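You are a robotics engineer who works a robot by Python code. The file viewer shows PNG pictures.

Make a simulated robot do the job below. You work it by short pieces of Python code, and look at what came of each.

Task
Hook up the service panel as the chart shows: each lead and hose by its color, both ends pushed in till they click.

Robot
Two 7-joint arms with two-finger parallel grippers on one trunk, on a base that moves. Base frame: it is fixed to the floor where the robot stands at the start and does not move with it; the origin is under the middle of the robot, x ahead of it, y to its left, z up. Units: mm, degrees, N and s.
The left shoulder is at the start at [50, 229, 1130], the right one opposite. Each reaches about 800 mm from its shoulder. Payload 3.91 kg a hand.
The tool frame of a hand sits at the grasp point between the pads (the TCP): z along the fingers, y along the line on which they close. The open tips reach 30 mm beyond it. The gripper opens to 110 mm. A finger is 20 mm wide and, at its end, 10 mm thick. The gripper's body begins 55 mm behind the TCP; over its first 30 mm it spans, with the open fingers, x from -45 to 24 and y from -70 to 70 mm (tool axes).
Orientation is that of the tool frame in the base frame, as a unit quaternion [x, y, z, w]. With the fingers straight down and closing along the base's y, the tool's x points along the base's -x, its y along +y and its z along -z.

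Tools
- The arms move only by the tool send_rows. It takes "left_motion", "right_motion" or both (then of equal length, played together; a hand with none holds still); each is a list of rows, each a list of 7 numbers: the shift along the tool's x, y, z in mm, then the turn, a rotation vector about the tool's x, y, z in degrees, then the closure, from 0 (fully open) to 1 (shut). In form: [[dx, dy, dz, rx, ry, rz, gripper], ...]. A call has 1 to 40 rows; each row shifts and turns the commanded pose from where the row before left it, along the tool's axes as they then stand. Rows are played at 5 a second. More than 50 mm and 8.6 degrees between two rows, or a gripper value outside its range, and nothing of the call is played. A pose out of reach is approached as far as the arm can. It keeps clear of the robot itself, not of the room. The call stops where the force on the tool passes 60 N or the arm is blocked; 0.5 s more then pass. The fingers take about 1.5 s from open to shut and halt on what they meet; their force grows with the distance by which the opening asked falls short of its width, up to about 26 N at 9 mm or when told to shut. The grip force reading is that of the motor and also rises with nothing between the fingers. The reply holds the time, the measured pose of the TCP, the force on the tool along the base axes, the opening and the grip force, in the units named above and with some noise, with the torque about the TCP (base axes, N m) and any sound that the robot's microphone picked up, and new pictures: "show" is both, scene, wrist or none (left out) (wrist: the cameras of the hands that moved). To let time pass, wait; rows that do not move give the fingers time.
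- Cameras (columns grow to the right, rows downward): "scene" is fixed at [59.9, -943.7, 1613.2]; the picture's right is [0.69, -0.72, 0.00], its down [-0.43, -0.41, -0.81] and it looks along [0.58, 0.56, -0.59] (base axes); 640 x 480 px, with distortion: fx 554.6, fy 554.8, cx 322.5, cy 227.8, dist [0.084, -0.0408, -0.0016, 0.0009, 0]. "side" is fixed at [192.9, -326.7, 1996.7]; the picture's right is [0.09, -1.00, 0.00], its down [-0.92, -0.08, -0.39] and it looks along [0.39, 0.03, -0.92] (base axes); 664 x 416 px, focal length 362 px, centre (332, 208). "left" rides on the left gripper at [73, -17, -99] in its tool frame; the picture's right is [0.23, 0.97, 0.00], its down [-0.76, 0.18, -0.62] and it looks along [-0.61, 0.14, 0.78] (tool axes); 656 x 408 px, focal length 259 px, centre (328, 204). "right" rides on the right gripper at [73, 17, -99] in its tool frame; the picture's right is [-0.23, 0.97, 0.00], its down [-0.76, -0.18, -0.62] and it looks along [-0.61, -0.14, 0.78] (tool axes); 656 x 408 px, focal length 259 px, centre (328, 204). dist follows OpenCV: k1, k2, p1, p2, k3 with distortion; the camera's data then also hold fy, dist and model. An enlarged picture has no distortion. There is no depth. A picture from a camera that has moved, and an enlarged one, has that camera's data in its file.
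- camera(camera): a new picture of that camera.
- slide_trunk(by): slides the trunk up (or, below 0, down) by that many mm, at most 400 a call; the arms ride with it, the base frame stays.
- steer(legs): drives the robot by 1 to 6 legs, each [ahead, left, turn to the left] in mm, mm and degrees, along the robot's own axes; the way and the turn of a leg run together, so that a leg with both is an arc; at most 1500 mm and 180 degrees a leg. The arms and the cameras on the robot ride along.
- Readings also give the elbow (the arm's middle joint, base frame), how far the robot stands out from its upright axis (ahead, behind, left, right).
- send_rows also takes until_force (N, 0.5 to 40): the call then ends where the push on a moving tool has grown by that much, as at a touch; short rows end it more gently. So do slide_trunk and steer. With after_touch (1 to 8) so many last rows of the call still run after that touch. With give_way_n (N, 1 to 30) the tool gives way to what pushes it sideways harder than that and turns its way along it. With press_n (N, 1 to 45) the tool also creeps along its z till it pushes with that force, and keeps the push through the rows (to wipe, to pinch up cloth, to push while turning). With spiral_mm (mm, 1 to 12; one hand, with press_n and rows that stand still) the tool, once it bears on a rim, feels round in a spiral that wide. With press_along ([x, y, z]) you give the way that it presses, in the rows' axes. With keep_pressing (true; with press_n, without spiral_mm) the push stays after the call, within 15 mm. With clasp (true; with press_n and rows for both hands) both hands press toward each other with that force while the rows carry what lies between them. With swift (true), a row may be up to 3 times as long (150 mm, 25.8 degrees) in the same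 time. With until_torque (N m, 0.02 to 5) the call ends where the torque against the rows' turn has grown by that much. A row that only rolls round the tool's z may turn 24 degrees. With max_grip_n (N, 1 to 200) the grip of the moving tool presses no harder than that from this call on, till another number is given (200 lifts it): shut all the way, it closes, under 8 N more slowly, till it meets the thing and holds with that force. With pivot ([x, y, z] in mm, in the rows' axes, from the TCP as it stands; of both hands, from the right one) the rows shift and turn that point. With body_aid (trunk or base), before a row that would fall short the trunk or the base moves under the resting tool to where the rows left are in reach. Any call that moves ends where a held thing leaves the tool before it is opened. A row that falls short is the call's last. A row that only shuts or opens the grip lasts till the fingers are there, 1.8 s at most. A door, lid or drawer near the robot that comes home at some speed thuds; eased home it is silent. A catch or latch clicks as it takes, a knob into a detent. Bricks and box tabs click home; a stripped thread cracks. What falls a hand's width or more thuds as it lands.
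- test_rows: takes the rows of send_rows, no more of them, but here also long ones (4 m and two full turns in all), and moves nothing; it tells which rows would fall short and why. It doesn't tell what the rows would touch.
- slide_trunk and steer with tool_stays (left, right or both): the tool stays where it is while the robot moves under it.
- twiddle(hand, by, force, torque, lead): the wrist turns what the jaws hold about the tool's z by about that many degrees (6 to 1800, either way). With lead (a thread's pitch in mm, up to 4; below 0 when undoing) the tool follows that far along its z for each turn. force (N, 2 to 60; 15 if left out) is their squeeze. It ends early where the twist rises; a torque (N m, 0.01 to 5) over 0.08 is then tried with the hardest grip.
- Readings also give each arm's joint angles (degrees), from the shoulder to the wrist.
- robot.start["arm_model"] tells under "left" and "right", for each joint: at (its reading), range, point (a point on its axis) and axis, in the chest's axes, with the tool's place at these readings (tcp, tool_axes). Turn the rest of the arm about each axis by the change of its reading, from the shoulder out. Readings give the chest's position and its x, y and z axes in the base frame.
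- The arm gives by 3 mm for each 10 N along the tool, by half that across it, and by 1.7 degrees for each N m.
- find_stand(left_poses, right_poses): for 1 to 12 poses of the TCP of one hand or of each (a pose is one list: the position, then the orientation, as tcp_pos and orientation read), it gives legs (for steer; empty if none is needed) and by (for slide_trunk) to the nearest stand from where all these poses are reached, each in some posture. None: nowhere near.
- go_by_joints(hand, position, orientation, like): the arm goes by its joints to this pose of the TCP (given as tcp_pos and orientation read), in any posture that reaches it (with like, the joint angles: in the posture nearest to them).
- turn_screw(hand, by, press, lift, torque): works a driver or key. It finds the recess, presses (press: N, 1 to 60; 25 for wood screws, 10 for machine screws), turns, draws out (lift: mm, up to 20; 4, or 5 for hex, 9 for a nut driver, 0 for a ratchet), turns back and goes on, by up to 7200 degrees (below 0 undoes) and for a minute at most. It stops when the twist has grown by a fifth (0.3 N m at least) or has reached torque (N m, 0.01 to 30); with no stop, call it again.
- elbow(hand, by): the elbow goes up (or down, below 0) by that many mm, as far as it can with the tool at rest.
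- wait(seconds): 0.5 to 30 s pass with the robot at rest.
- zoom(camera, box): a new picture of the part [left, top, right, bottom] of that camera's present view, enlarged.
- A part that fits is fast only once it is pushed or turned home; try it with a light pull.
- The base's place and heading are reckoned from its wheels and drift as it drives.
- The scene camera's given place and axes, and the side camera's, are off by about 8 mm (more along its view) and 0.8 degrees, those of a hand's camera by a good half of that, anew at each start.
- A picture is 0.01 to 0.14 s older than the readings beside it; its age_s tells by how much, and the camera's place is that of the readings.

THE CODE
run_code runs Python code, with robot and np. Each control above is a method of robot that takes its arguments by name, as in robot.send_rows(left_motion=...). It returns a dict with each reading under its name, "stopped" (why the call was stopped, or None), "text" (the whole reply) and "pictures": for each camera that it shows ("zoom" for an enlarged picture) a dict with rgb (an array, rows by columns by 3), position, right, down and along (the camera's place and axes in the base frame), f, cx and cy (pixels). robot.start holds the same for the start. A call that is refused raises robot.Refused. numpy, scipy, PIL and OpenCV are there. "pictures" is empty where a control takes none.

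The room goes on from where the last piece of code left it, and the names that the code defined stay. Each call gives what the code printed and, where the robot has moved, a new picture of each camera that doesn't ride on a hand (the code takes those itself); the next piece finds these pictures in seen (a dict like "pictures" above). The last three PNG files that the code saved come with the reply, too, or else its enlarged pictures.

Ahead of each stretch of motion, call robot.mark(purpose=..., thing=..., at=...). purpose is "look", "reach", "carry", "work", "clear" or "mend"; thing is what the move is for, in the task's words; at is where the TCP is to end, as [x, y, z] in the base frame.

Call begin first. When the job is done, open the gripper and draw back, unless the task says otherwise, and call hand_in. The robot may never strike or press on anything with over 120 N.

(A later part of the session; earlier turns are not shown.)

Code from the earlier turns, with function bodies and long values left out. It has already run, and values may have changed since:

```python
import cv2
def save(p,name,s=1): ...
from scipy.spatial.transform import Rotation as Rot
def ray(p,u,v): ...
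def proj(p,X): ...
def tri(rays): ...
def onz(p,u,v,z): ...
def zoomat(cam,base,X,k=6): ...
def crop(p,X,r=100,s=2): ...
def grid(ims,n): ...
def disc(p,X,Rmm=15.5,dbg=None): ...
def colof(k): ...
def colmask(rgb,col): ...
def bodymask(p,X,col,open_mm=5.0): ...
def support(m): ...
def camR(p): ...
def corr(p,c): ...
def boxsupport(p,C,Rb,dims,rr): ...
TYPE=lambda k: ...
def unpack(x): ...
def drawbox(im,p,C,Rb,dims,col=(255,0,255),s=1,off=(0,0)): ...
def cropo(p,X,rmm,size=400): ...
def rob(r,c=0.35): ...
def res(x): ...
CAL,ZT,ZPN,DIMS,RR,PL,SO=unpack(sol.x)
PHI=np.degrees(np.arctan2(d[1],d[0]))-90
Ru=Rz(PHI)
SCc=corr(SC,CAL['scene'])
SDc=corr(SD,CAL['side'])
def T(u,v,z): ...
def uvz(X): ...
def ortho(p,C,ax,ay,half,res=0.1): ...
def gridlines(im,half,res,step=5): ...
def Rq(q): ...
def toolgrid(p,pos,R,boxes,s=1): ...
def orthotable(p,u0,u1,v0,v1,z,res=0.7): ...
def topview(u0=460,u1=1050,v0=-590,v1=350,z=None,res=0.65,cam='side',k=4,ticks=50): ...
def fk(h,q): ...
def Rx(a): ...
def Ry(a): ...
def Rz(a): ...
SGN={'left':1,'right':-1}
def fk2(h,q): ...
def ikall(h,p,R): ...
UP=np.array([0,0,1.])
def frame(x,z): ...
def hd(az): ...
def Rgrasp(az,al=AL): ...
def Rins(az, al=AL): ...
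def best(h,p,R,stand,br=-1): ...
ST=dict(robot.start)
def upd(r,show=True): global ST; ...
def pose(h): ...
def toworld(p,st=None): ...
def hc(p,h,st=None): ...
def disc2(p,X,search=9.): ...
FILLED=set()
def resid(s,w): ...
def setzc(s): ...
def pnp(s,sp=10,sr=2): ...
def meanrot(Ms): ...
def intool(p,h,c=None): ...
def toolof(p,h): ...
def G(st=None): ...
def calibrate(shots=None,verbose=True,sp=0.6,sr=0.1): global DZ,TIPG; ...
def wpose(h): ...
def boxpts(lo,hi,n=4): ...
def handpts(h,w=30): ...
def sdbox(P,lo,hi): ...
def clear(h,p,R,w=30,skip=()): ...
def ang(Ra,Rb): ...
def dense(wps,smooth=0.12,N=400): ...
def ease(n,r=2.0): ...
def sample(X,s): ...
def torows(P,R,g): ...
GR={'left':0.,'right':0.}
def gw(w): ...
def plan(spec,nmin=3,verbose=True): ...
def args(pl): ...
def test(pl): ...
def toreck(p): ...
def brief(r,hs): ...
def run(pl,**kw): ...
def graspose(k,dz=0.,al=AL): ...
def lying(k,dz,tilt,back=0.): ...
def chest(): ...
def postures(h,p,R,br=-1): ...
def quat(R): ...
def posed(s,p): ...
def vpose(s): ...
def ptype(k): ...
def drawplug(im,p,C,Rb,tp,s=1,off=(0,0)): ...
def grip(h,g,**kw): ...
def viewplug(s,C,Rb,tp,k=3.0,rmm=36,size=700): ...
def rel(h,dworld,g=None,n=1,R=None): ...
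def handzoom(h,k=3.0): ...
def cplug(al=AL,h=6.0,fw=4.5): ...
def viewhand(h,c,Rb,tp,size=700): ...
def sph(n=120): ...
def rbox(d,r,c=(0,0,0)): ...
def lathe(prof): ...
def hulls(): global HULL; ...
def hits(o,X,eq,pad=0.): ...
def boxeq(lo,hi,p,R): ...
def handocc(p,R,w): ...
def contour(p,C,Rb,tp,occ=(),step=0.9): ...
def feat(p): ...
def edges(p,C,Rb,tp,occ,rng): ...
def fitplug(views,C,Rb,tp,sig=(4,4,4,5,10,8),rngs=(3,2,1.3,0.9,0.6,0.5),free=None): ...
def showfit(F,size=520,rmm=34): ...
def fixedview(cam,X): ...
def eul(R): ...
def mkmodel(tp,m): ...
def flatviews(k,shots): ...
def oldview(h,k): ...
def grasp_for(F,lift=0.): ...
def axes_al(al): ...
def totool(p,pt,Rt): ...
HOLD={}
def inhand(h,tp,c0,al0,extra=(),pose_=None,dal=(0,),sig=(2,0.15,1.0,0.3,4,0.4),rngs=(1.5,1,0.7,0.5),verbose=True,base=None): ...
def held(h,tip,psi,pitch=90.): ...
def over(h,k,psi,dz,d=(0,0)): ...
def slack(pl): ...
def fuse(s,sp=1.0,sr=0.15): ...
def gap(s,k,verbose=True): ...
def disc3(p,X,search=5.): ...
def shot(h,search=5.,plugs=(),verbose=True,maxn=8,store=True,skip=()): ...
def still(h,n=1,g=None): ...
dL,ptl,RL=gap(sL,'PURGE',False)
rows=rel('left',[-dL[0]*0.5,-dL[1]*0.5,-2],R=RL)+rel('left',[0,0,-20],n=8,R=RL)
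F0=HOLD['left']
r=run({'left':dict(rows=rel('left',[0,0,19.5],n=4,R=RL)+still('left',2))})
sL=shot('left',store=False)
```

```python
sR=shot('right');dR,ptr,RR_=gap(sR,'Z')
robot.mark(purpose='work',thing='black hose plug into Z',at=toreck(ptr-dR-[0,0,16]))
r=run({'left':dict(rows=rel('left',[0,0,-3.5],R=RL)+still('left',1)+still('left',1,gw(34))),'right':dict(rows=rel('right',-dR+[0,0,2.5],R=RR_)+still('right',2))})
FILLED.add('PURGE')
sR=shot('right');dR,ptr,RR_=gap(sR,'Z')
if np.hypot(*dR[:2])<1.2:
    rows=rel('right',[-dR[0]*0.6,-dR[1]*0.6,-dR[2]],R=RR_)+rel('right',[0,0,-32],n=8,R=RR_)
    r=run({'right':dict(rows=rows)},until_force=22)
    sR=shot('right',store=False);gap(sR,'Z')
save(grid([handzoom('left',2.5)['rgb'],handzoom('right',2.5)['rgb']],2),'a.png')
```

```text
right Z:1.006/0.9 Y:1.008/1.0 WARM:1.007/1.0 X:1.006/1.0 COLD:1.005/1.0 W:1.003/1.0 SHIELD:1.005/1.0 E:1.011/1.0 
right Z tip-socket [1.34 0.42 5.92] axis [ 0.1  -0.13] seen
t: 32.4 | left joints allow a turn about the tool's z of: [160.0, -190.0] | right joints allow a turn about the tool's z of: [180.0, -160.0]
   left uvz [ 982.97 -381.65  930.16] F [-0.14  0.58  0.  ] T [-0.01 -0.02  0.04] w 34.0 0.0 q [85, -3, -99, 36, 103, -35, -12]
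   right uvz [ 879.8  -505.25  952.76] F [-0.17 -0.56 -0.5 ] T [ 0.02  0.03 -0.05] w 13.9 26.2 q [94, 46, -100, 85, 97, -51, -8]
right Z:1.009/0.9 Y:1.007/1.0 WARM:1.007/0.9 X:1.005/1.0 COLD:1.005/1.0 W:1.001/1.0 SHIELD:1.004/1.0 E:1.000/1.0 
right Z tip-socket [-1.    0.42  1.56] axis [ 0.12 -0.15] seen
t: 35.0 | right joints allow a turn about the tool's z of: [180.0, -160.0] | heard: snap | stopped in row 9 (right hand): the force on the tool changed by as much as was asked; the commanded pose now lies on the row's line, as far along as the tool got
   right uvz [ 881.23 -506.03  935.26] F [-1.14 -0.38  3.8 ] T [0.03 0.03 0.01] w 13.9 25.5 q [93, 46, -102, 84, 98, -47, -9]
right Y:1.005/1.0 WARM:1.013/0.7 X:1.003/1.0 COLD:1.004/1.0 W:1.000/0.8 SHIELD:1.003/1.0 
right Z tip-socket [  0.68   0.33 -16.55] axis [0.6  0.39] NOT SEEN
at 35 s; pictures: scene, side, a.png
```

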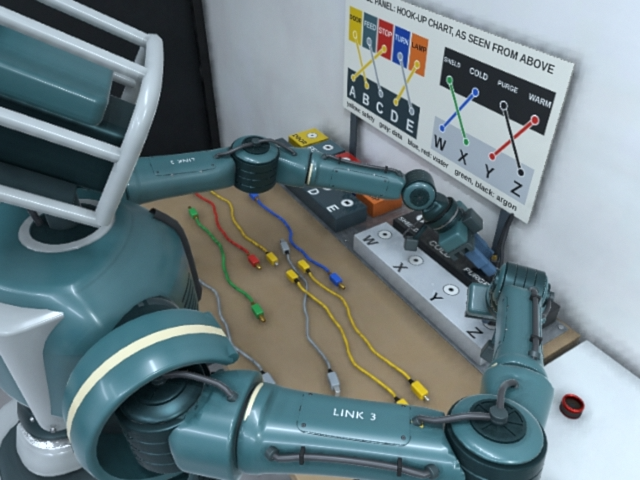

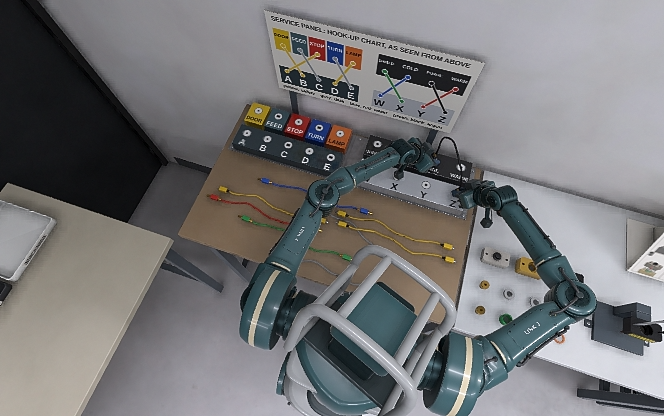

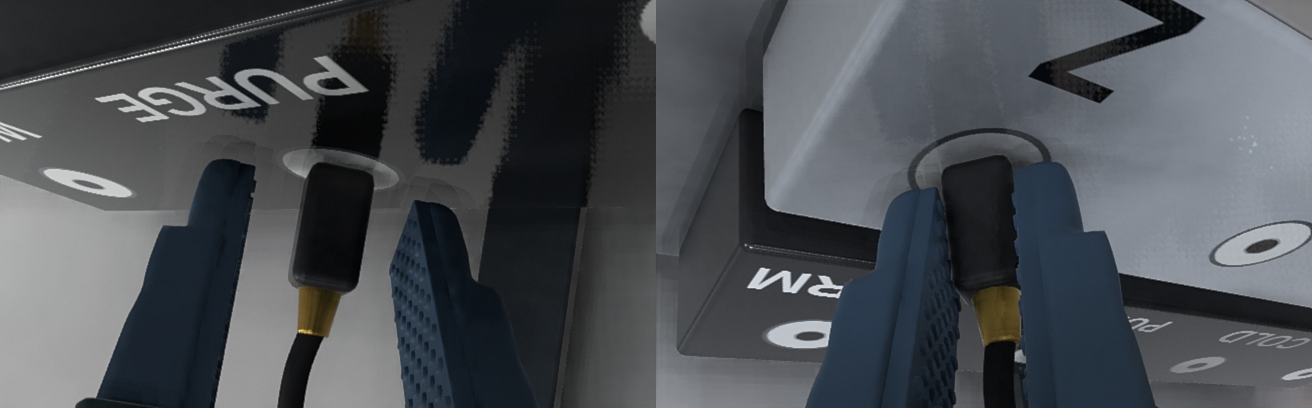

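```python
r=run({'right':dict(rows=rel('right',[0,0,5.5],n=2,R=RR_)+still('right',2))})
sR=shot('right',store=False,verbose=False);gap(sR,'Z')
def backoff(h,d=60,up=0.):
    p,R=wpose(h);return p-d*R[:,2]+[0,0,up],R
def free(h,C,psi,al=45.):
    R=Rins(PHI+180-SGN[h]*psi,al);return np.asarray(C,float)-R@cplug(),R
PL['g1b'][:]=np.r_[T(517.2,-368.0,0)[:2],PHI-89.8];PL['g1a'][:]=np.r_[T(516.8,-5.2,0)[:2],PHI+90]
pl=plan({'left':dict(wps=[backoff('left',70,10),free('left',T(700,-10,1010),15)],g=gw(44)),
         'right':dict(wps=[backoff('right',60,10),lying('g1b',120,20,-20),graspose('g1b',35)],g=gw(34))})
pl2={h:dict(rows=list(v['rows'])) for h,v in pl.items()}
pl2['right']['rows']+=rel('right',T(0,0,-35),gw(28),2,pl['right']['R'][-1]);pl2['left']['rows']+=[[0,0,0,0,0,0,gw(44)]]*2
test(pl2);
```

```text
t: 35.8 | right joints allow a turn about the tool's z of: [180.0, -160.0]
   right uvz [ 881.35 -505.69  935.36] F [ 3.26  1.   -3.5 ] T [ 0.03 -0.15 -0.02] w 13.9 26.2 q [93, 46, -102, 85, 98, -48, -9]
right Z tip-socket [  0.7    0.39 -16.59] axis [ 0.48 -0.03] NOT SEEN
left 16 rows; least clearance {'body': ('chart', 37.9), 'wrist': ('chart', 80.5), 'cam': ('panel', 30.1), 'fing': ('PURGE', 7.7)}
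right 16 rows; least clearance {'body': ('table', 71.9), 'wrist': ('table', 112.9), 'cam': ('panel', 101.2), 'fing': ('panel', 14.6)}
hand gap 98
every row is in reach
at 36 s; pictures: scene, side, 487_zoom.png, 488_zoom.png, 489_zoom.png
```

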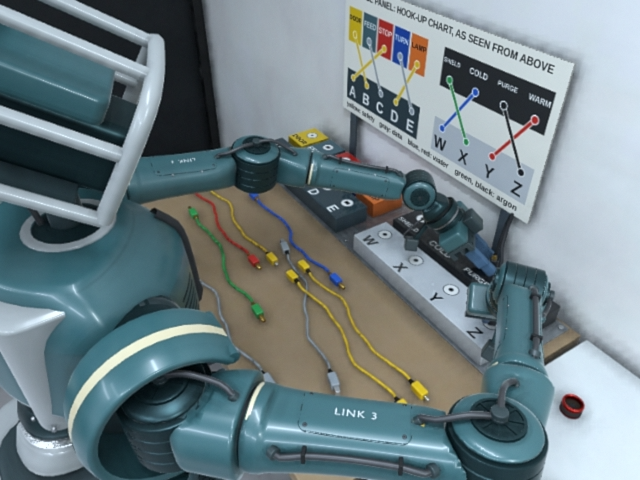

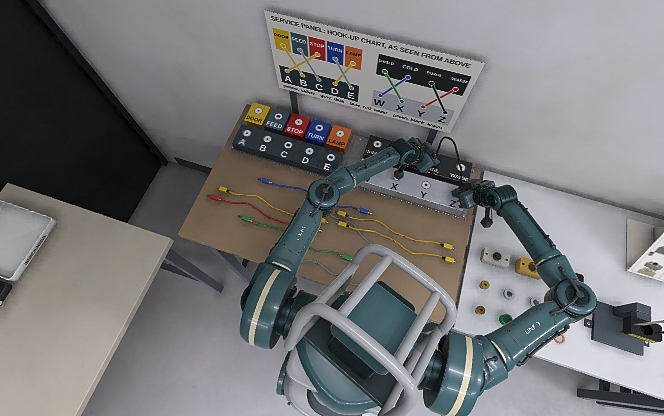

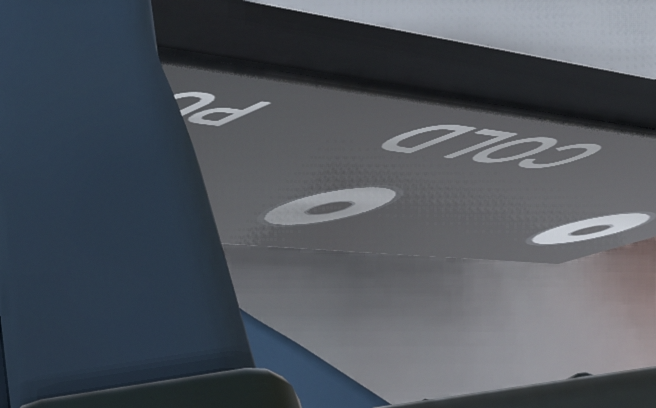

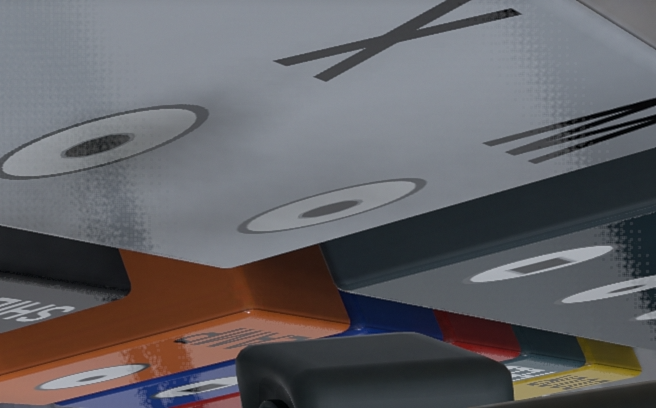

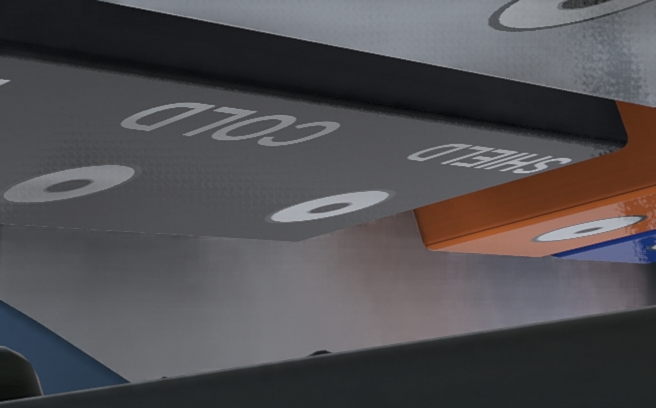

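```python
def release(hs,thing,w=32,d=55,up=8):
    pl=plan({h:dict(wps=[backoff(h,d,up)],g=gw(w),n=3) for h in hs},verbose=False)
    if any(GR[h]>0.95 for h in hs):
        for h in hs: pl[h]['rows']=still(h,1,gw(w))+pl[h]['rows']
    robot.mark(purpose='clear',thing=thing,at=toreck(pl[hs[0]]['P'][-1]));return run(pl)
release(['right','left'],'black hose',34);FILLED.add('Z')
pl=plan({'left':dict(wps=[free('left',T(700,-10,1010),15)],g=gw(44)),
         'right':dict(wps=[lying('g1b',120,20,-20),graspose('g1b',35)],g=gw(30))})
t=test(pl)
if 'every row' in t['text']:
    robot.mark(purpose='reach',thing='gray lead, right plug',at=toreck(pl['right']['P'][-1]));run(pl)
    sR=shot('right');sL=shot('left')
    def lyingfit(s,k,fixed=(),C=None,Rb=None,pits=(0,),**kw):
        h=s['h'];pt,Rt=fuse(s);occ=handocc(pt,Rt,ST[h+'_width']);C=np.r_[PL[k][:2],ZT+7.4] if C is None else C;Rb=Rz(PL[k][2]) if Rb is None else Rb
        V=[(camat(s,zoomat(h,hc(s['base'],h),C,2.8),pt,Rt),occ,1,0)]+[(fixedview(c,C),occ,0.5,0.8) for c in fixed]
        Fs=[fitplug(V,C+[0,0,0.24*a],Rb@Ry(a),ptype(k),sig=kw.get('sig',(4,4,0.7,2,4,6)),rngs=kw.get('rngs',(3,2,1.3,0.9,0.6,0.5))) for a in pits];F=max(Fs,key=lambda F:sum(F['score']))
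        print(k,uvz(F['C']),eul(F['R']),F['x'][6:],F['score']);return F
    def camat(s,p,pt,Rt):
        m=intool(p,s['h']);return {**m,'position':pt+Rt@m['position'],'right':Rt@m['right'],'down':Rt@m['down'],'along':Rt@m['along']}
    F=lyingfit(sR,'g1b')
    save(grid(showfit(F)+[sR['base']['rgb']],2),'a.png');save(zoomat('scene',SCc,T(940,-440,950),3),'b.png')
```

```text
t: 37.9 | left joints allow a turn about the tool's z of: [170.0, -200.0] | right joints allow a turn about the tool's z of: [180.0, -160.0]
   right uvz [ 859.08 -525.69  991.76] F [ 0.05  0.22 -0.4 ] T [ 0.02 -0.03  0.01] w 33.8 0.1 q [98, 51, -99, 90, 100, -56, -8]
   left uvz [ 952.63 -352.45  976.06] F [-0.74  1.36  0.1 ] T [0.02 0.01 0.03] w 34.0 0.0 q [95, 9, -106, 58, 99, -34, 4]
   off right [-1.39  0.64  2.9 ] 0.7
   off left [-0.95  0.41  0.35] 0.13
left 15 rows; least clearance {'body': ('chart', 68.3), 'wrist': ('chart', 111.0), 'cam': ('panel', 70.9), 'fing': ('PURGE', 42.5)}
right 15 rows; least clearance {'body': ('table', 71.9), 'wrist': ('table', 112.9), 'cam': ('panel', 159.7), 'fing': ('Z', 33.7)}
hand gap 135
every row is in reach
t: 41.4 | left joints allow a turn about the tool's z of: [200.0, -130.0] | right joints allow a turn about the tool's z of: [90.0, -200.0]
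   left uvz [ 677.58   -2.69 1029.66] F [ 0.34 -0.12  0.2 ] T [-0.03 -0.03 -0.02] w 43.8 0.0 q [128, 97, -119, 140, 70, -60, 35]
   right uvz [ 517.64 -351.15  917.66] F [ 0.46 -0.61 -0.8 ] T [-0.01  0.01  0.02] w 30.0 0.0 q [106, -13, -115, 110, 115, -99, 24]
   off left [-1.13  1.15  0.57] 0.28
   off right [ 1.4  -1.36 -0.8 ] 0.34
right  
left D:1.004/1.0 E:1.004/1.0 C:1.004/1.0 B:1.003/1.0 W:1.004/1.0 A:1.003/1.0 TURN:1.000/1.0 LAMP:1.000/1.0 
g1b [ 518.68 -367.81  860.34] [-89.62  -1.81  -0.33] [-0. -0.] [0.99]
at 41 s; pictures: scene, side, a.png, b.png
```

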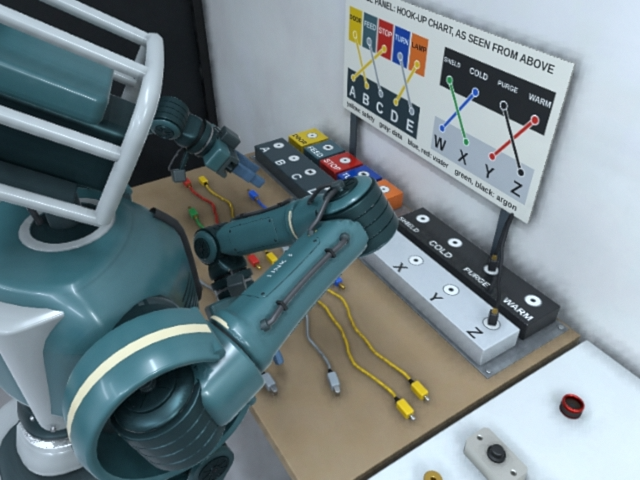

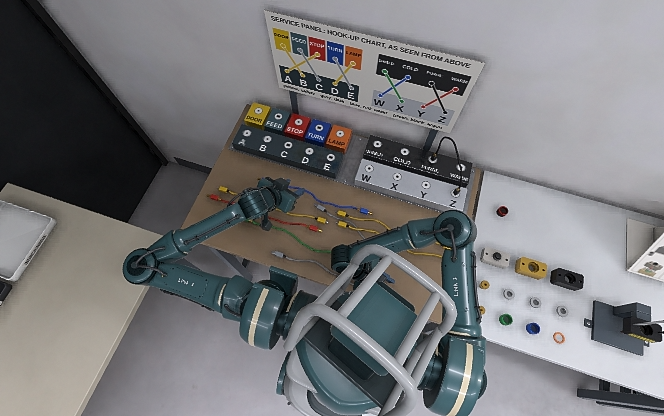

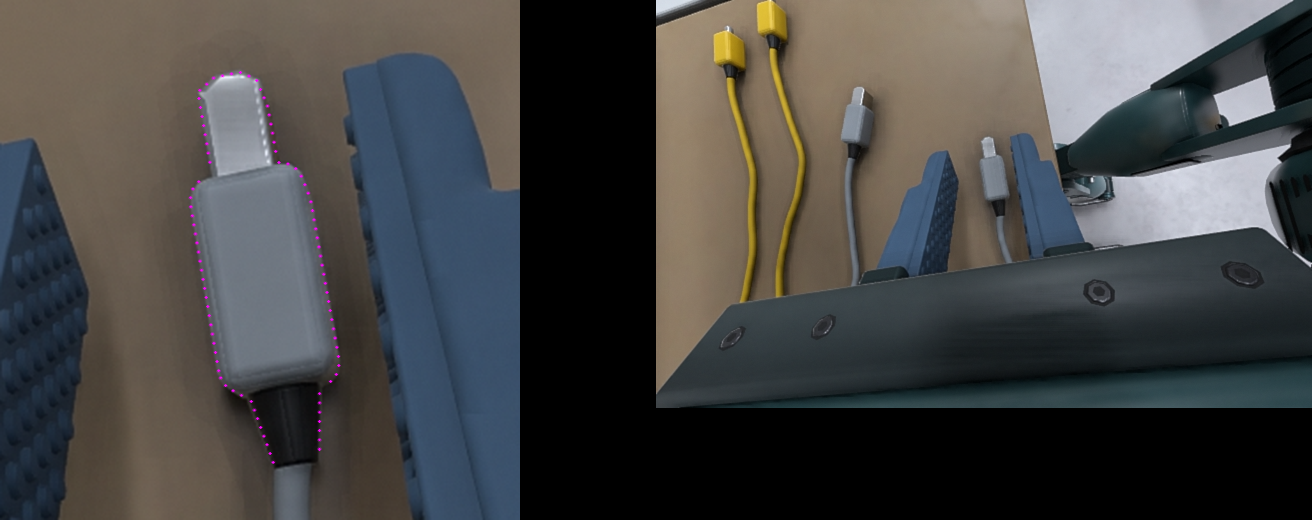

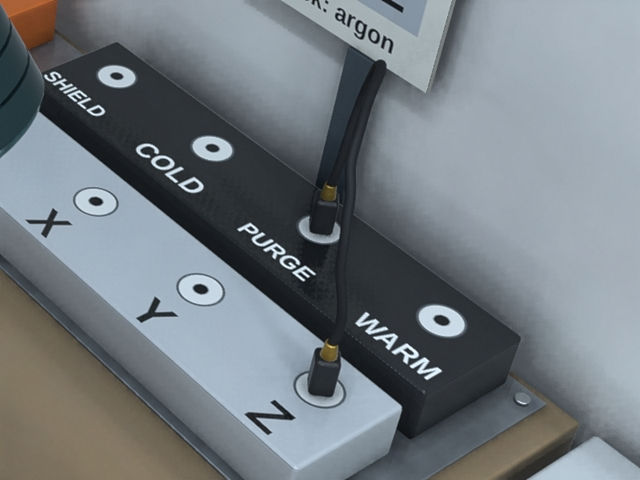

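```python
def pick(h,s,F,thing,w=26,lift=0.,off=(0,0,0)):
    p,R=grasp_for(F,lift);p=p+T(*off)
    pl=plan({h:dict(start=fuse(s),wps=[(p,R)],g=gw(w),n=4)},verbose=False);print(clear(h,p,R,w))
    robot.mark(purpose='reach',thing=thing,at=toreck(p));r=run(pl,until_force=6)
    if r['stopped'] is None: grip(h,1.0)
    return r,p,R
def afterpick(h,F,fixed=(),dal=(0,)):
    s=shot(h,store=False,verbose=False);pt,Rt=fuse(s);a=Rt.T@F['R'][:,0];c=Rt.T@(F['C']-pt);print('expected',c,round(np.degrees(np.arctan2(a[0],a[2])),1))
    return inhand(h,F['tp'],c,np.degrees(np.arctan2(a[0],a[2])),[(fixedview(cam,F['C']),0.5,0.8) for cam in fixed],(pt,Rt),dal=dal,rngs=(2.5,1.5,1,0.7,0.5))
F['R']=Rz(PL['g1b'][2])
r,p,R=pick('right',sR,F,'gray lead, right plug',28)
FR=afterpick('right',F,['scene'])
save(grid(showfit(FR),2),'a.png')
pl=plan({'right':dict(wps=[held('right',T(535,-320,930),90,35),held('right',T(580,-225,1085),90,85),held('right',T(785,-225,1100),90,90)],n=28)})
test(pl);
```

```text
{'body': ('table', 36.9), 'wrist': ('table', 77.9), 'cam': ('table', 128.1), 'fing': ('table', 1.5)}
t: 43.3 | right joints allow a turn about the tool's z of: [90.0, -200.0]
   right uvz [ 517.29 -348.86  883.56] F [ 0.39 -0.32  1.  ] T [0.02 0.01 0.  ] w 28.3 0.1 q [102, -15, -119, 108, 112, -97, 24]
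   off right [-1.23  0.34  0.86] 0.18
t: 43.8 | right joints allow a turn about the tool's z of: [90.0, -200.0]
   right uvz [ 517.41 -348.94  883.76] F [-0.15 -0.24 -0.2 ] T [ 0.   -0.01 -0.01] w 14.0 26.1 q [102, -15, -119, 108, 112, -97, 24]
expected [-2.8  -1.04 29.82] 45.2
right c [-2.71 -0.04 29.89] alpha 48.3 ay -0.007 tip [17.45 -0.23 47.84] sd [0.26 0.53 1.05] shift [-0.06  0.01 -0.23  0.24] [1.0, 0.7]
right 28 rows; least clearance {'body': ('table', 42.4), 'wrist': ('table', 84.3), 'cam': ('table', 133.5), 'fing': ('table', 5.1)}
every row is in reach
at 44 s; pictures: scene, side, a.png
```

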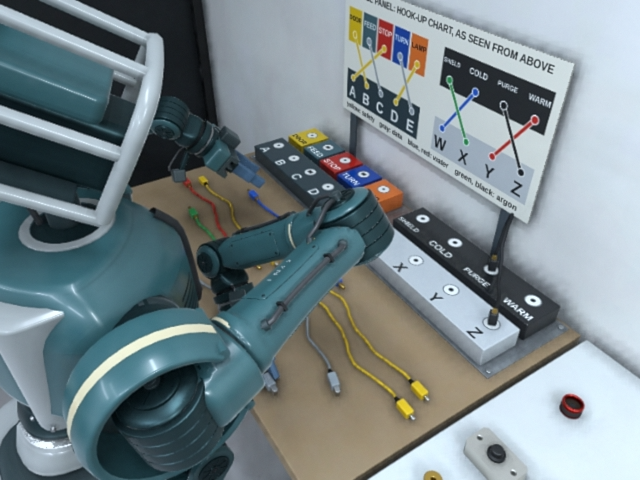

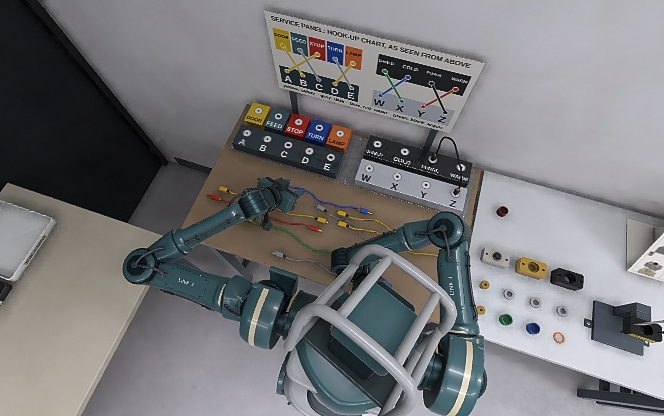

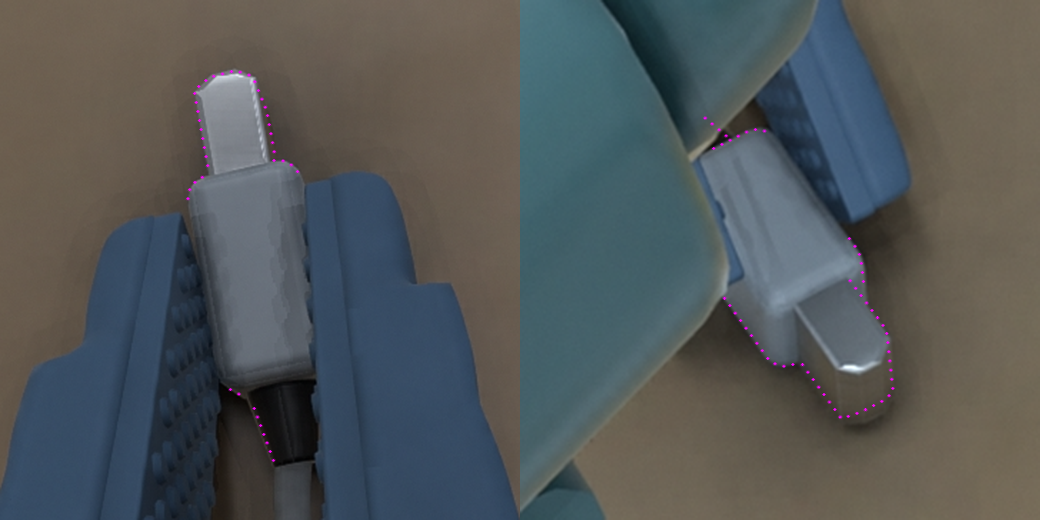

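```python
FR=inhand('right','gray',[-2.8,0,29.8],45.2,sig=(1.5,0.15,0.5,0.3,0.7,0.4))
pl=plan({'right':dict(wps=[held('right',T(535,-320,930),90,35),held('right',T(580,-225,1085),90,85),held('right',T(785,-225,1100),90,90)],n=28)})
robot.mark(purpose='carry',thing='gray lead, lifted so that its other plug hangs',at=toreck(pl['right']['P'][-1]))
r=run(pl)
X=T(780,-120,1050)
save(grid([zoomat('scene',SCc,X,2)['rgb'],zoomat('side',SDc,X,2.6)['rgb']],2),'a.png')
save(grid([robot.camera(camera=h)['pictures'][h]['rgb'] for h in('left','right')],2),'b.png')
```

```text
right c [-2.53 -0.06 29.81] alpha 45.7 ay -0.01 tip [16.78 -0.34 48.68] sd [0.27 0.43 0.63] shift [-0.07  0.01] [1.0]
right 28 rows; least clearance {'body': ('table', 42.5), 'wrist': ('table', 84.4), 'cam': ('table', 133.6), 'fing': ('table', 5.2)}
t: 49.9 | right joints allow a turn about the tool's z of: [220.0, -140.0]
   right uvz [ 783.26 -249.09 1147.36] F [-1.12 -0.48 -0.7 ] T [ 0.02  0.   -0.02] w 13.9 26.1 q [97, 19, -73, 78, 115, -70, -29]
   off right [-0.53 -1.03  0.79] 0.24
at 50 s; pictures: scene, side, a.png, b.png
```

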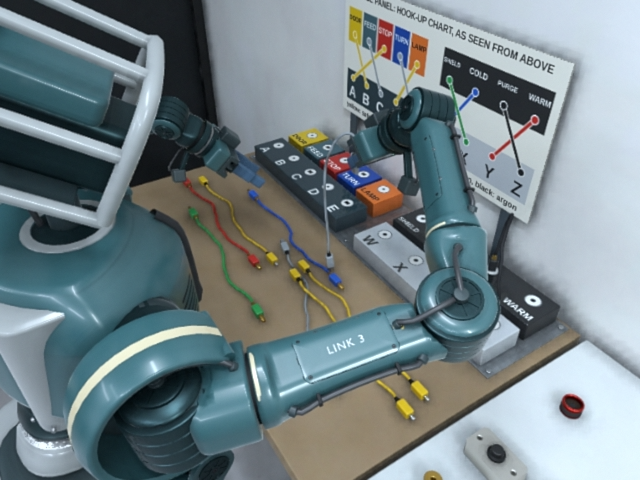

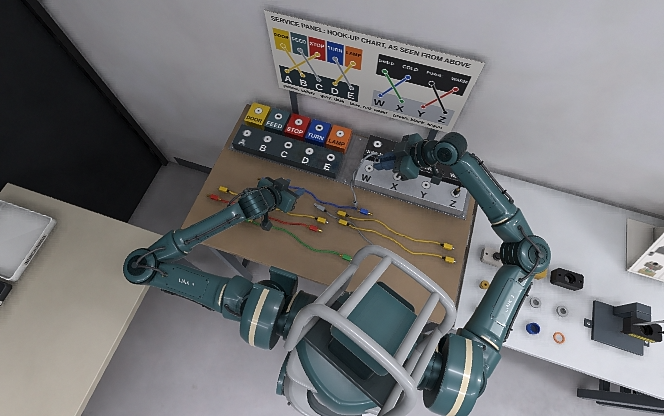

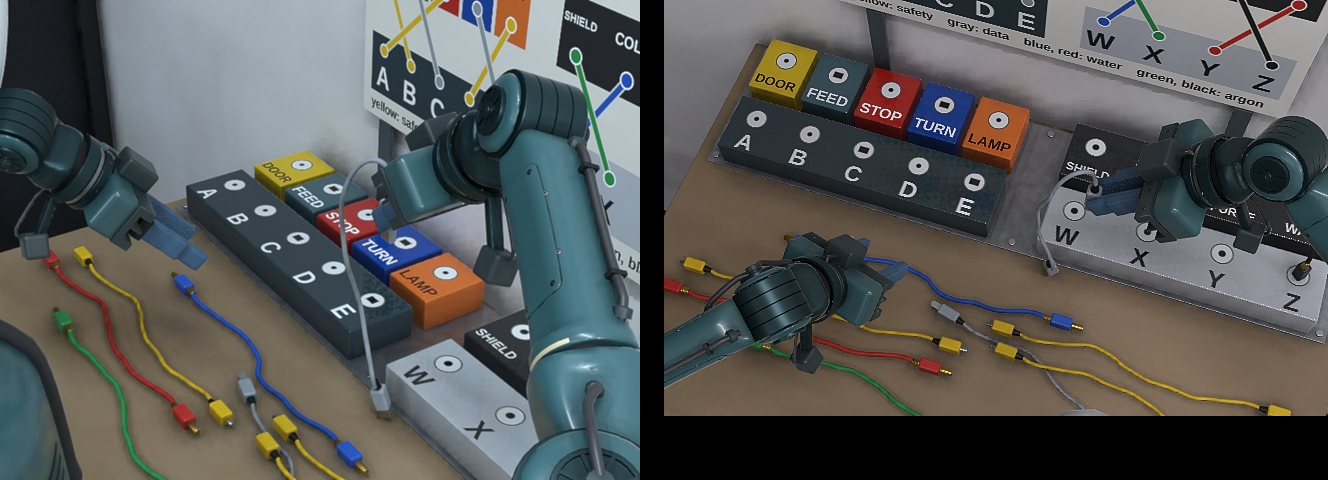

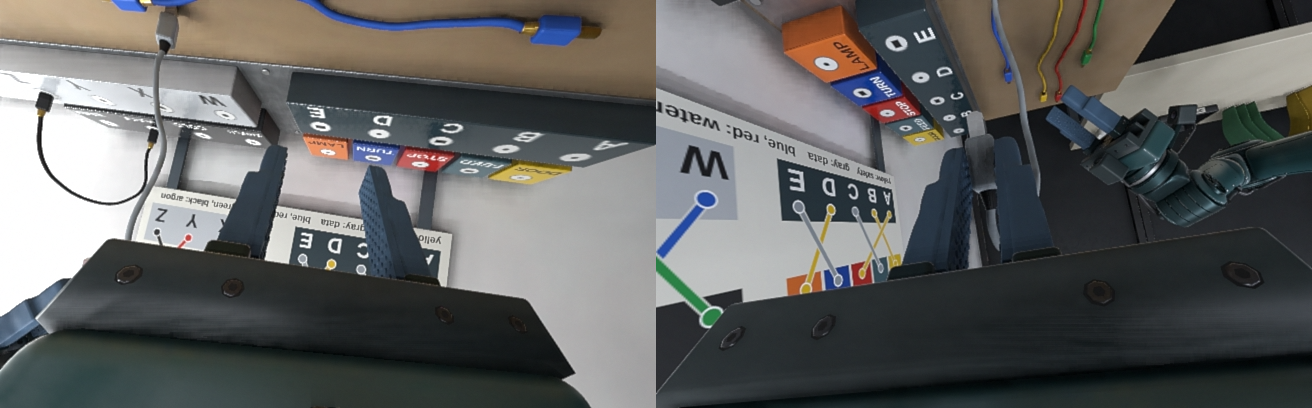

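```python
r=upd(robot.wait(seconds=1.0),False)
sL=shot('left',verbose=False);pt,Rt=fuse(sL)
X,e=tri([ray(SCc,329,261),ray(SDc,357,203),ray(camat(sL,sL['base'],pt,Rt),167,28)]);print(uvz(X),e)
def three(X,s):
    pt,Rt=fuse(s);return [camat(s,zoomat(s['h'],hc(s['base'],s['h']),X,4),pt,Rt),fixedview('scene',X),fixedview('side',X)]
Va=three(X,sL);r=upd(robot.wait(seconds=0.5),False);Vb=three(X,sL);print(r['t'])
save(grid([cropo(p,X,40,450)[0] for p in Va+Vb],3),'a.png')
```

```text
[ 758.6  -188.98  879.84] [3.261404685044513, 4.3026371192863655, 1.9666984652114503]
53.1
at 53 s; pictures: scene, side, a.png
```

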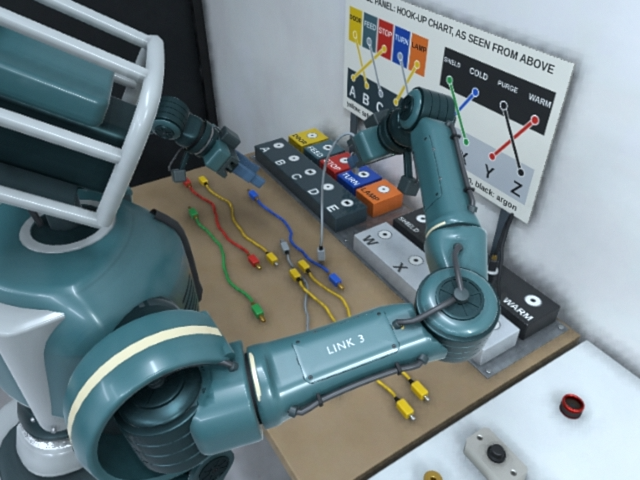

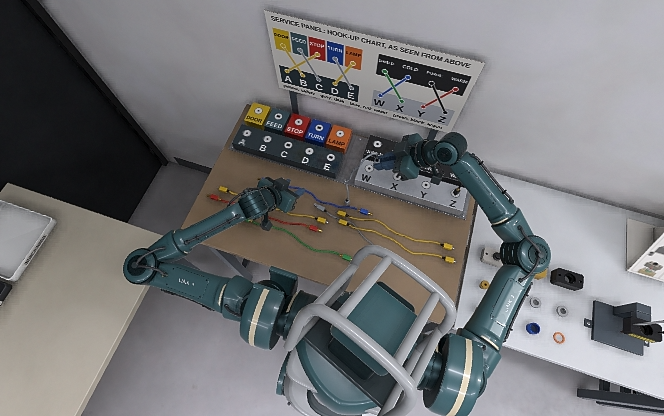

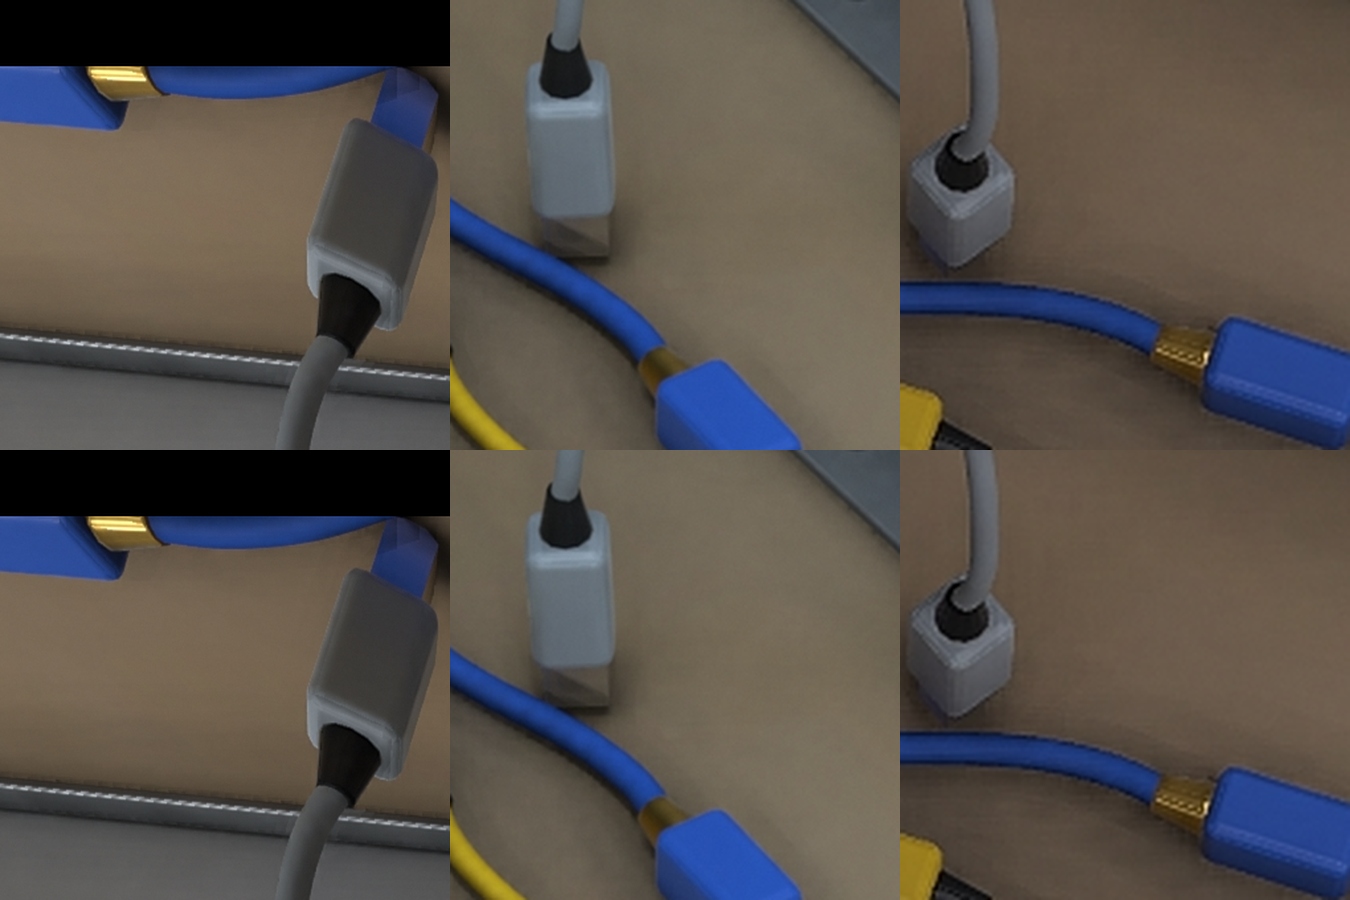

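```python
def hangR(saz,tilt=np.zeros(3)):
    """plug nose down; s (the nose's thin direction) along table azimuth saz"""
    a=-UP;s=hd(PHI+saz);return Rot.from_rotvec(tilt).as_matrix()@np.stack([a,s,np.cross(a,s)],1)
def cen(p,X,col='gray'):
    m=bodymask(p,X,col,10);ys,xs=np.nonzero(m);return xs.mean(),ys.mean()
X1,e=tri([ray(p,*cen(p,X+T(-10,20,0))) for p in Vb]);print(uvz(X1),e)
Fs=[fitplug([(Vb[0],[],1,0.3),(Vb[1],[],0.7,0.7),(Vb[2],[],0.7,0.7)],X1,hangR(a),'gray',sig=(4,4,4,15,8,8)) for a in range(0,180,30)]
def desc(F):
    s=uvz(F['R'][:,1]);return 'C',uvz(F['C']),'axis',uvz(F['R'][:,0]),'s az',round(np.degrees(np.arctan2(s[1],s[0]))%180,1),F['score'],F['x'][6:]
for F in Fs: print(*desc(F))
FHg=max(Fs,key=lambda F:sum(F['score']))
save(grid(showfit(FHg,450),3),'a.png')
```

```text
[ 753.48 -187.51  901.7 ] [45.24114464166921, 14.22591087906987, 41.90468496518265]
C [ 752.28 -192.54  897.04] axis [-0.02 -0.05 -1.  ] s az 174.2 [0.11, 0.24, 0.35] [-0.01  0.01  0.84 -0.11 -0.53  0.7 ]
C [ 752.43 -192.89  896.62] axis [-0.02 -0.05 -1.  ] s az 177.6 [0.11, 0.24, 0.34] [-0.01 -0.01  0.69 -0.14 -0.36  0.58]
C [ 752.74 -189.25  896.87] axis [ 0.   -0.04 -1.  ] s az 53.9 [0.08, 0.28, 0.27] [ 0.01  0.    0.35  0.02 -0.21  0.32]
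C [ 754.18 -189.84  899.24] axis [-0.04 -0.08 -1.  ] s az 78.5 [0.08, 0.24, 0.18] [-0.    0.03  0.7  -0.06 -0.48  0.6 ]
C [ 754.21 -191.01  899.63] axis [-0.05 -0.11 -0.99] s az 99.3 [0.08, 0.24, 0.18] [-0.    0.    0.45 -0.1  -0.21  0.4 ]
C [ 752.43 -188.98  897.98] axis [-0.02 -0.09 -1.  ] s az 144.2 [0.07, 0.28, 0.24] [ 0.01 -0.01  0.28 -0.09 -0.11  0.31]
at 53 s; pictures: a.png
```

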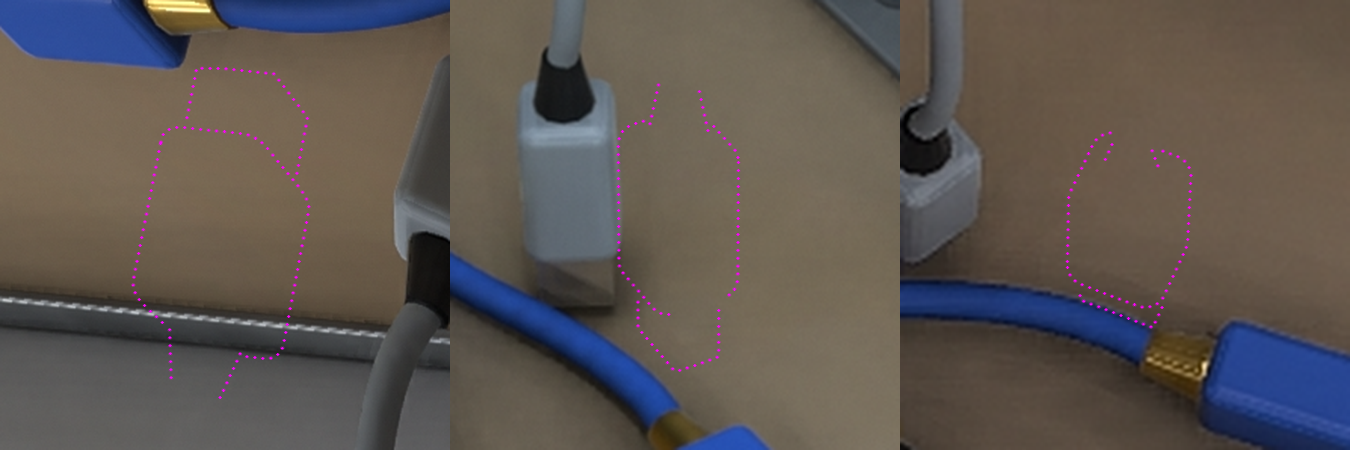

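```python
def coarse2d(p,C,Rb,tp,occ=(),search=25.):
    X,N,_=contour(p,C,Rb,tp,occ,1.0);sc=p['f']/((C-p['position'])@p['along']);uv=proj(p,C+X@Rb.T)
    f=cv2.GaussianBlur(feat(p),(0,0),0.5*sc);d=np.arange(-search,search+.01,0.7)*sc;D=np.stack(np.meshgrid(d,d),-1).reshape(-1,1,2)
    S=lambda q:cv2.remap(f,q[...,0].astype(np.float32),q[...,1].astype(np.float32),cv2.INTER_LINEAR,borderMode=cv2.BORDER_REPLICATE)
    g=np.linalg.norm(S(uv+D+N*sc*0.9)-S(uv+D-N*sc*0.9),axis=2);s=np.minimum(g,0.4).mean(1);i=s.argmax()
    return proj(p,C)+D[i,0],s[i]
def hangfit(V,X,azs=range(0,180,30),search=25.,verbose=True):
    best=[]
    for a in azs:
        m=[coarse2d(v[0],X,hangR(a),'gray',v[1],search) for v in V];Xc,e=tri([ray(v[0],*q[0]) for v,q in zip(V,m)])
        if max(e)>4: continue
        F=fitplug(V,Xc,hangR(a),'gray',sig=(4,4,4,15,8,8));best.append(F)
        if verbose: print(a,*desc(F))
    return max(best,key=lambda F:sum(F['score']))
FHg=hangfit([(Vb[0],[],1,0.3),(Vb[1],[],0.7,0.7),(Vb[2],[],0.7,0.7)],X+T(-8,22,0),search=14)
save(grid(showfit(FHg,450),3),'a.png')
```

```text
0 C [ 755.68 -158.8   879.95] axis [ 0.06  0.   -1.  ] s az 143.2 [0.84, 0.9, 0.96] [-0.1   0.03 -0.31  0.06 -0.23  0.44]
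30 C [ 754.77 -158.74  880.54] axis [ 0.03  0.   -1.  ] s az 44.5 [0.95, 0.86, 0.97] [ 0.05  0.06 -0.07  0.28  0.09  0.21]
60 C [ 755.43 -158.73  880.31] axis [ 0.06  0.01 -1.  ] s az 57.5 [0.99, 0.95, 0.97] [ 0.02  0.08 -0.02  0.27 -0.06  0.41]
90 C [ 755.44 -158.74  880.29] axis [ 0.06  0.01 -1.  ] s az 57.6 [0.99, 0.95, 0.97] [ 0.01  0.1  -0.03  0.28 -0.08  0.49]
120 C [ 755.57 -158.71  880.08] axis [ 0.06  0.01 -1.  ] s az 142.2 [0.84, 0.91, 0.96] [-0.06  0.02 -0.19 -0.05 -0.13  0.48]
150 C [ 755.67 -158.75  880.  ] axis [ 0.06  0.01 -1.  ] s az 142.3 [0.84, 0.91, 0.95] [-0.09  0.02 -0.26 -0.06 -0.18  0.45]
at 53 s; pictures: a.png
```

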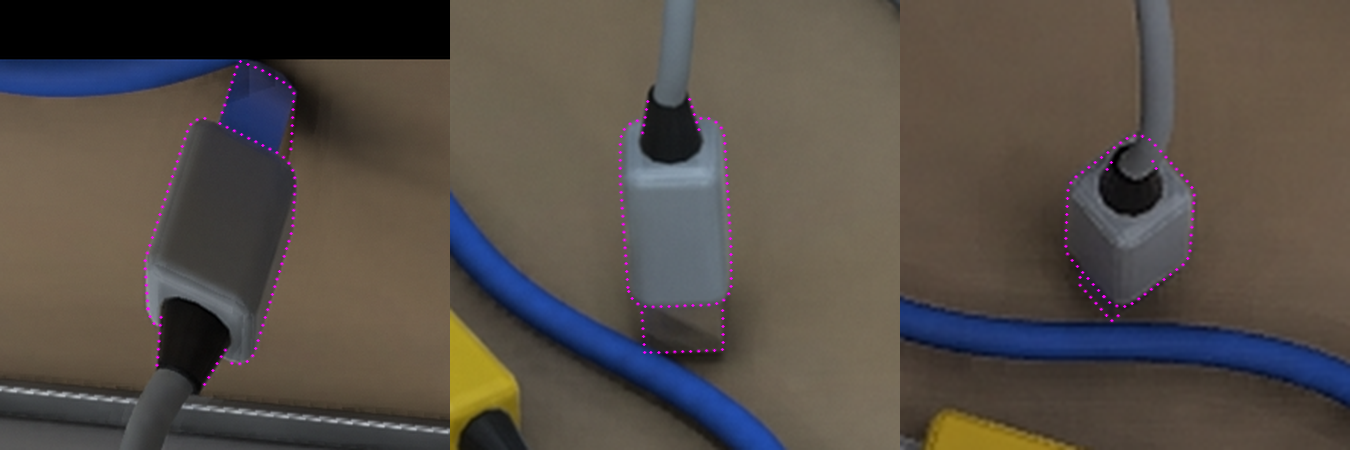

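```python
CH_=np.array([0,0,25.5]);ALH=42.
def hanggrasp(F,az_near,back=0.,al=ALH):
    a=F['R'][:,0];s=F['R'][:,1]
    if s@hd(PHI+az_near)<0: s=-s
    Rp=frame(a,s);R=Rp@axes_al(al).T
    return F['C']-R@CH_-back*R[:,2],R
pg,Rg_=hanggrasp(FHg,230);print(uvz(pg),Ru.T@Rg_,clear('left',pg,Rg_,36))
pl=plan({'left':dict(wps=[hanggrasp(FHg,230,90),hanggrasp(FHg,230,40)],g=gw(40)),'right':dict(wps=[wpose('right')])})
pl.pop('right');test(pl)
pl2={'left':dict(rows=pl['left']['rows']+[[0,0,40,0,0,0,gw(40)]])};test(pl2)
print(postures('left',pg,Rg_)[::3])
```

```text
[ 745.1  -173.2   898.59] [[-0.36 -0.84  0.4 ]
 [-0.62  0.54  0.57]
 [-0.7  -0.05 -0.72]] {'body': ('table', 65.8), 'wrist': ('table', 95.4), 'cam': ('table', 42.1), 'fing': ('table', 15.9)}
left 13 rows; least clearance {'body': ('table', 94.5), 'wrist': ('table', 124.0), 'cam': ('table', 70.8), 'fing': ('table', 44.5)}
right 13 rows; least clearance {'body': ('chart', 199.1), 'wrist': ('chart', 212.2), 'cam': ('Z', 246.8), 'fing': ('panel', 224.4)}
hand gap 79
left hand would fall short: row 3, 4, 5, 6, 7, 8, 9, 10, 11 (row 3: joint 4 at its end (1 is at the shoulder); short by 18.0 mm and 6.0 degrees; another posture of the arm reaches the last pose; with body_aid the robot looks for a place from which the rows are in reach)
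left hand would fall short: row 3, 4, 5, 6, 7, 8, 9, 10, 11 (row 3: joint 4 at its end (1 is at the shoulder); short by 18.0 mm and 6.0 degrees; another posture of the arm reaches the last pose; with body_aid the robot looks for a place from which the rows are in reach)
[[  83.67   20.81 -101.19  105.13   51.83 -112.74  141.38  344.51  320.8   -36.6     2.26]
 [  93.2    18.14 -111.87  105.13   60.77 -104.69  147.04  350.32  307.86    9.33   10.31]
 [ 101.9    13.9  -121.78  105.13   68.65  -95.95  151.23  350.62  286.95   52.61   19.05]
 [ 109.6     8.34 -130.76  105.13   75.84  -86.74  154.17  345.39  258.99   91.35   16.24]]
at 53 s; pictures: scene, side
```

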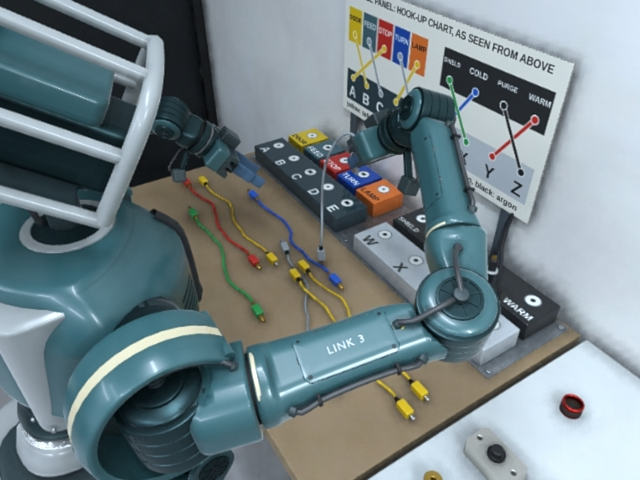

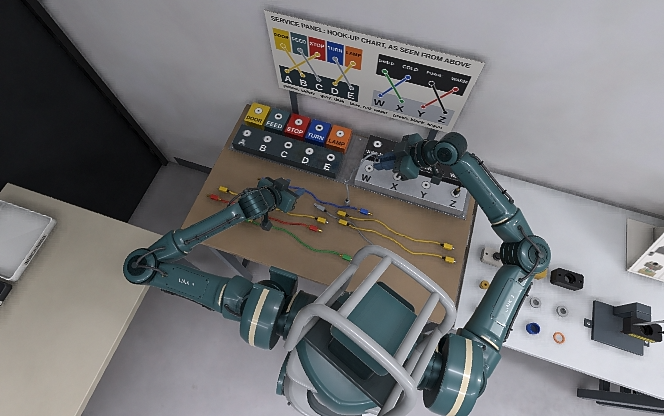

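```python
def bywrist(h,Wrel,R):
    c,Rc=chest();return c+Rc@np.array(Wrel,float)+190*R[:,2],R
def cordgap(pl,h,A,B,w):
    from scipy.spatial.distance import cdist
    Hp=np.concatenate([v for k,v in handpts(h,w).items() if k!='fing']+[boxpts([-10,w/2,-55],[10,w/2+14,30],6),boxpts([-10,-w/2-14,-55],[10,-w/2,30],6)]);L=np.linspace(A,B,60)
    return [int(cdist(P+Hp@R.T,L).min()) for P,R in zip(pl[h]['P'],pl[h]['R'])]
for Wr in([305,190,10],[315,200,10],[325,200,0]):
    pl=plan({'left':dict(wps=[bywrist('left',Wr,Rins(PHI+195,44)),hanggrasp(FHg,230,95),hanggrasp(FHg,230,40)],g=gw(40))})
    print(cordgap(pl,'left',FHg['C'],T(765,-165,1150),40))
    t=test({'left':dict(rows=pl['left']['rows']+[[0,0,40,0,0,0,gw(40)]])})
    if 'every' in t['text']: break
```

```text
left 13 rows; least clearance {'body': ('table', 94.5), 'wrist': ('table', 124.0), 'cam': ('table', 70.8), 'fing': ('table', 44.5)}
[134, 128, 111, 90, 69, 49, 29, 11, 9, 24, 41, 43, 29, 24]
every row is in reach
at 53 s; pictures: scene, side
```

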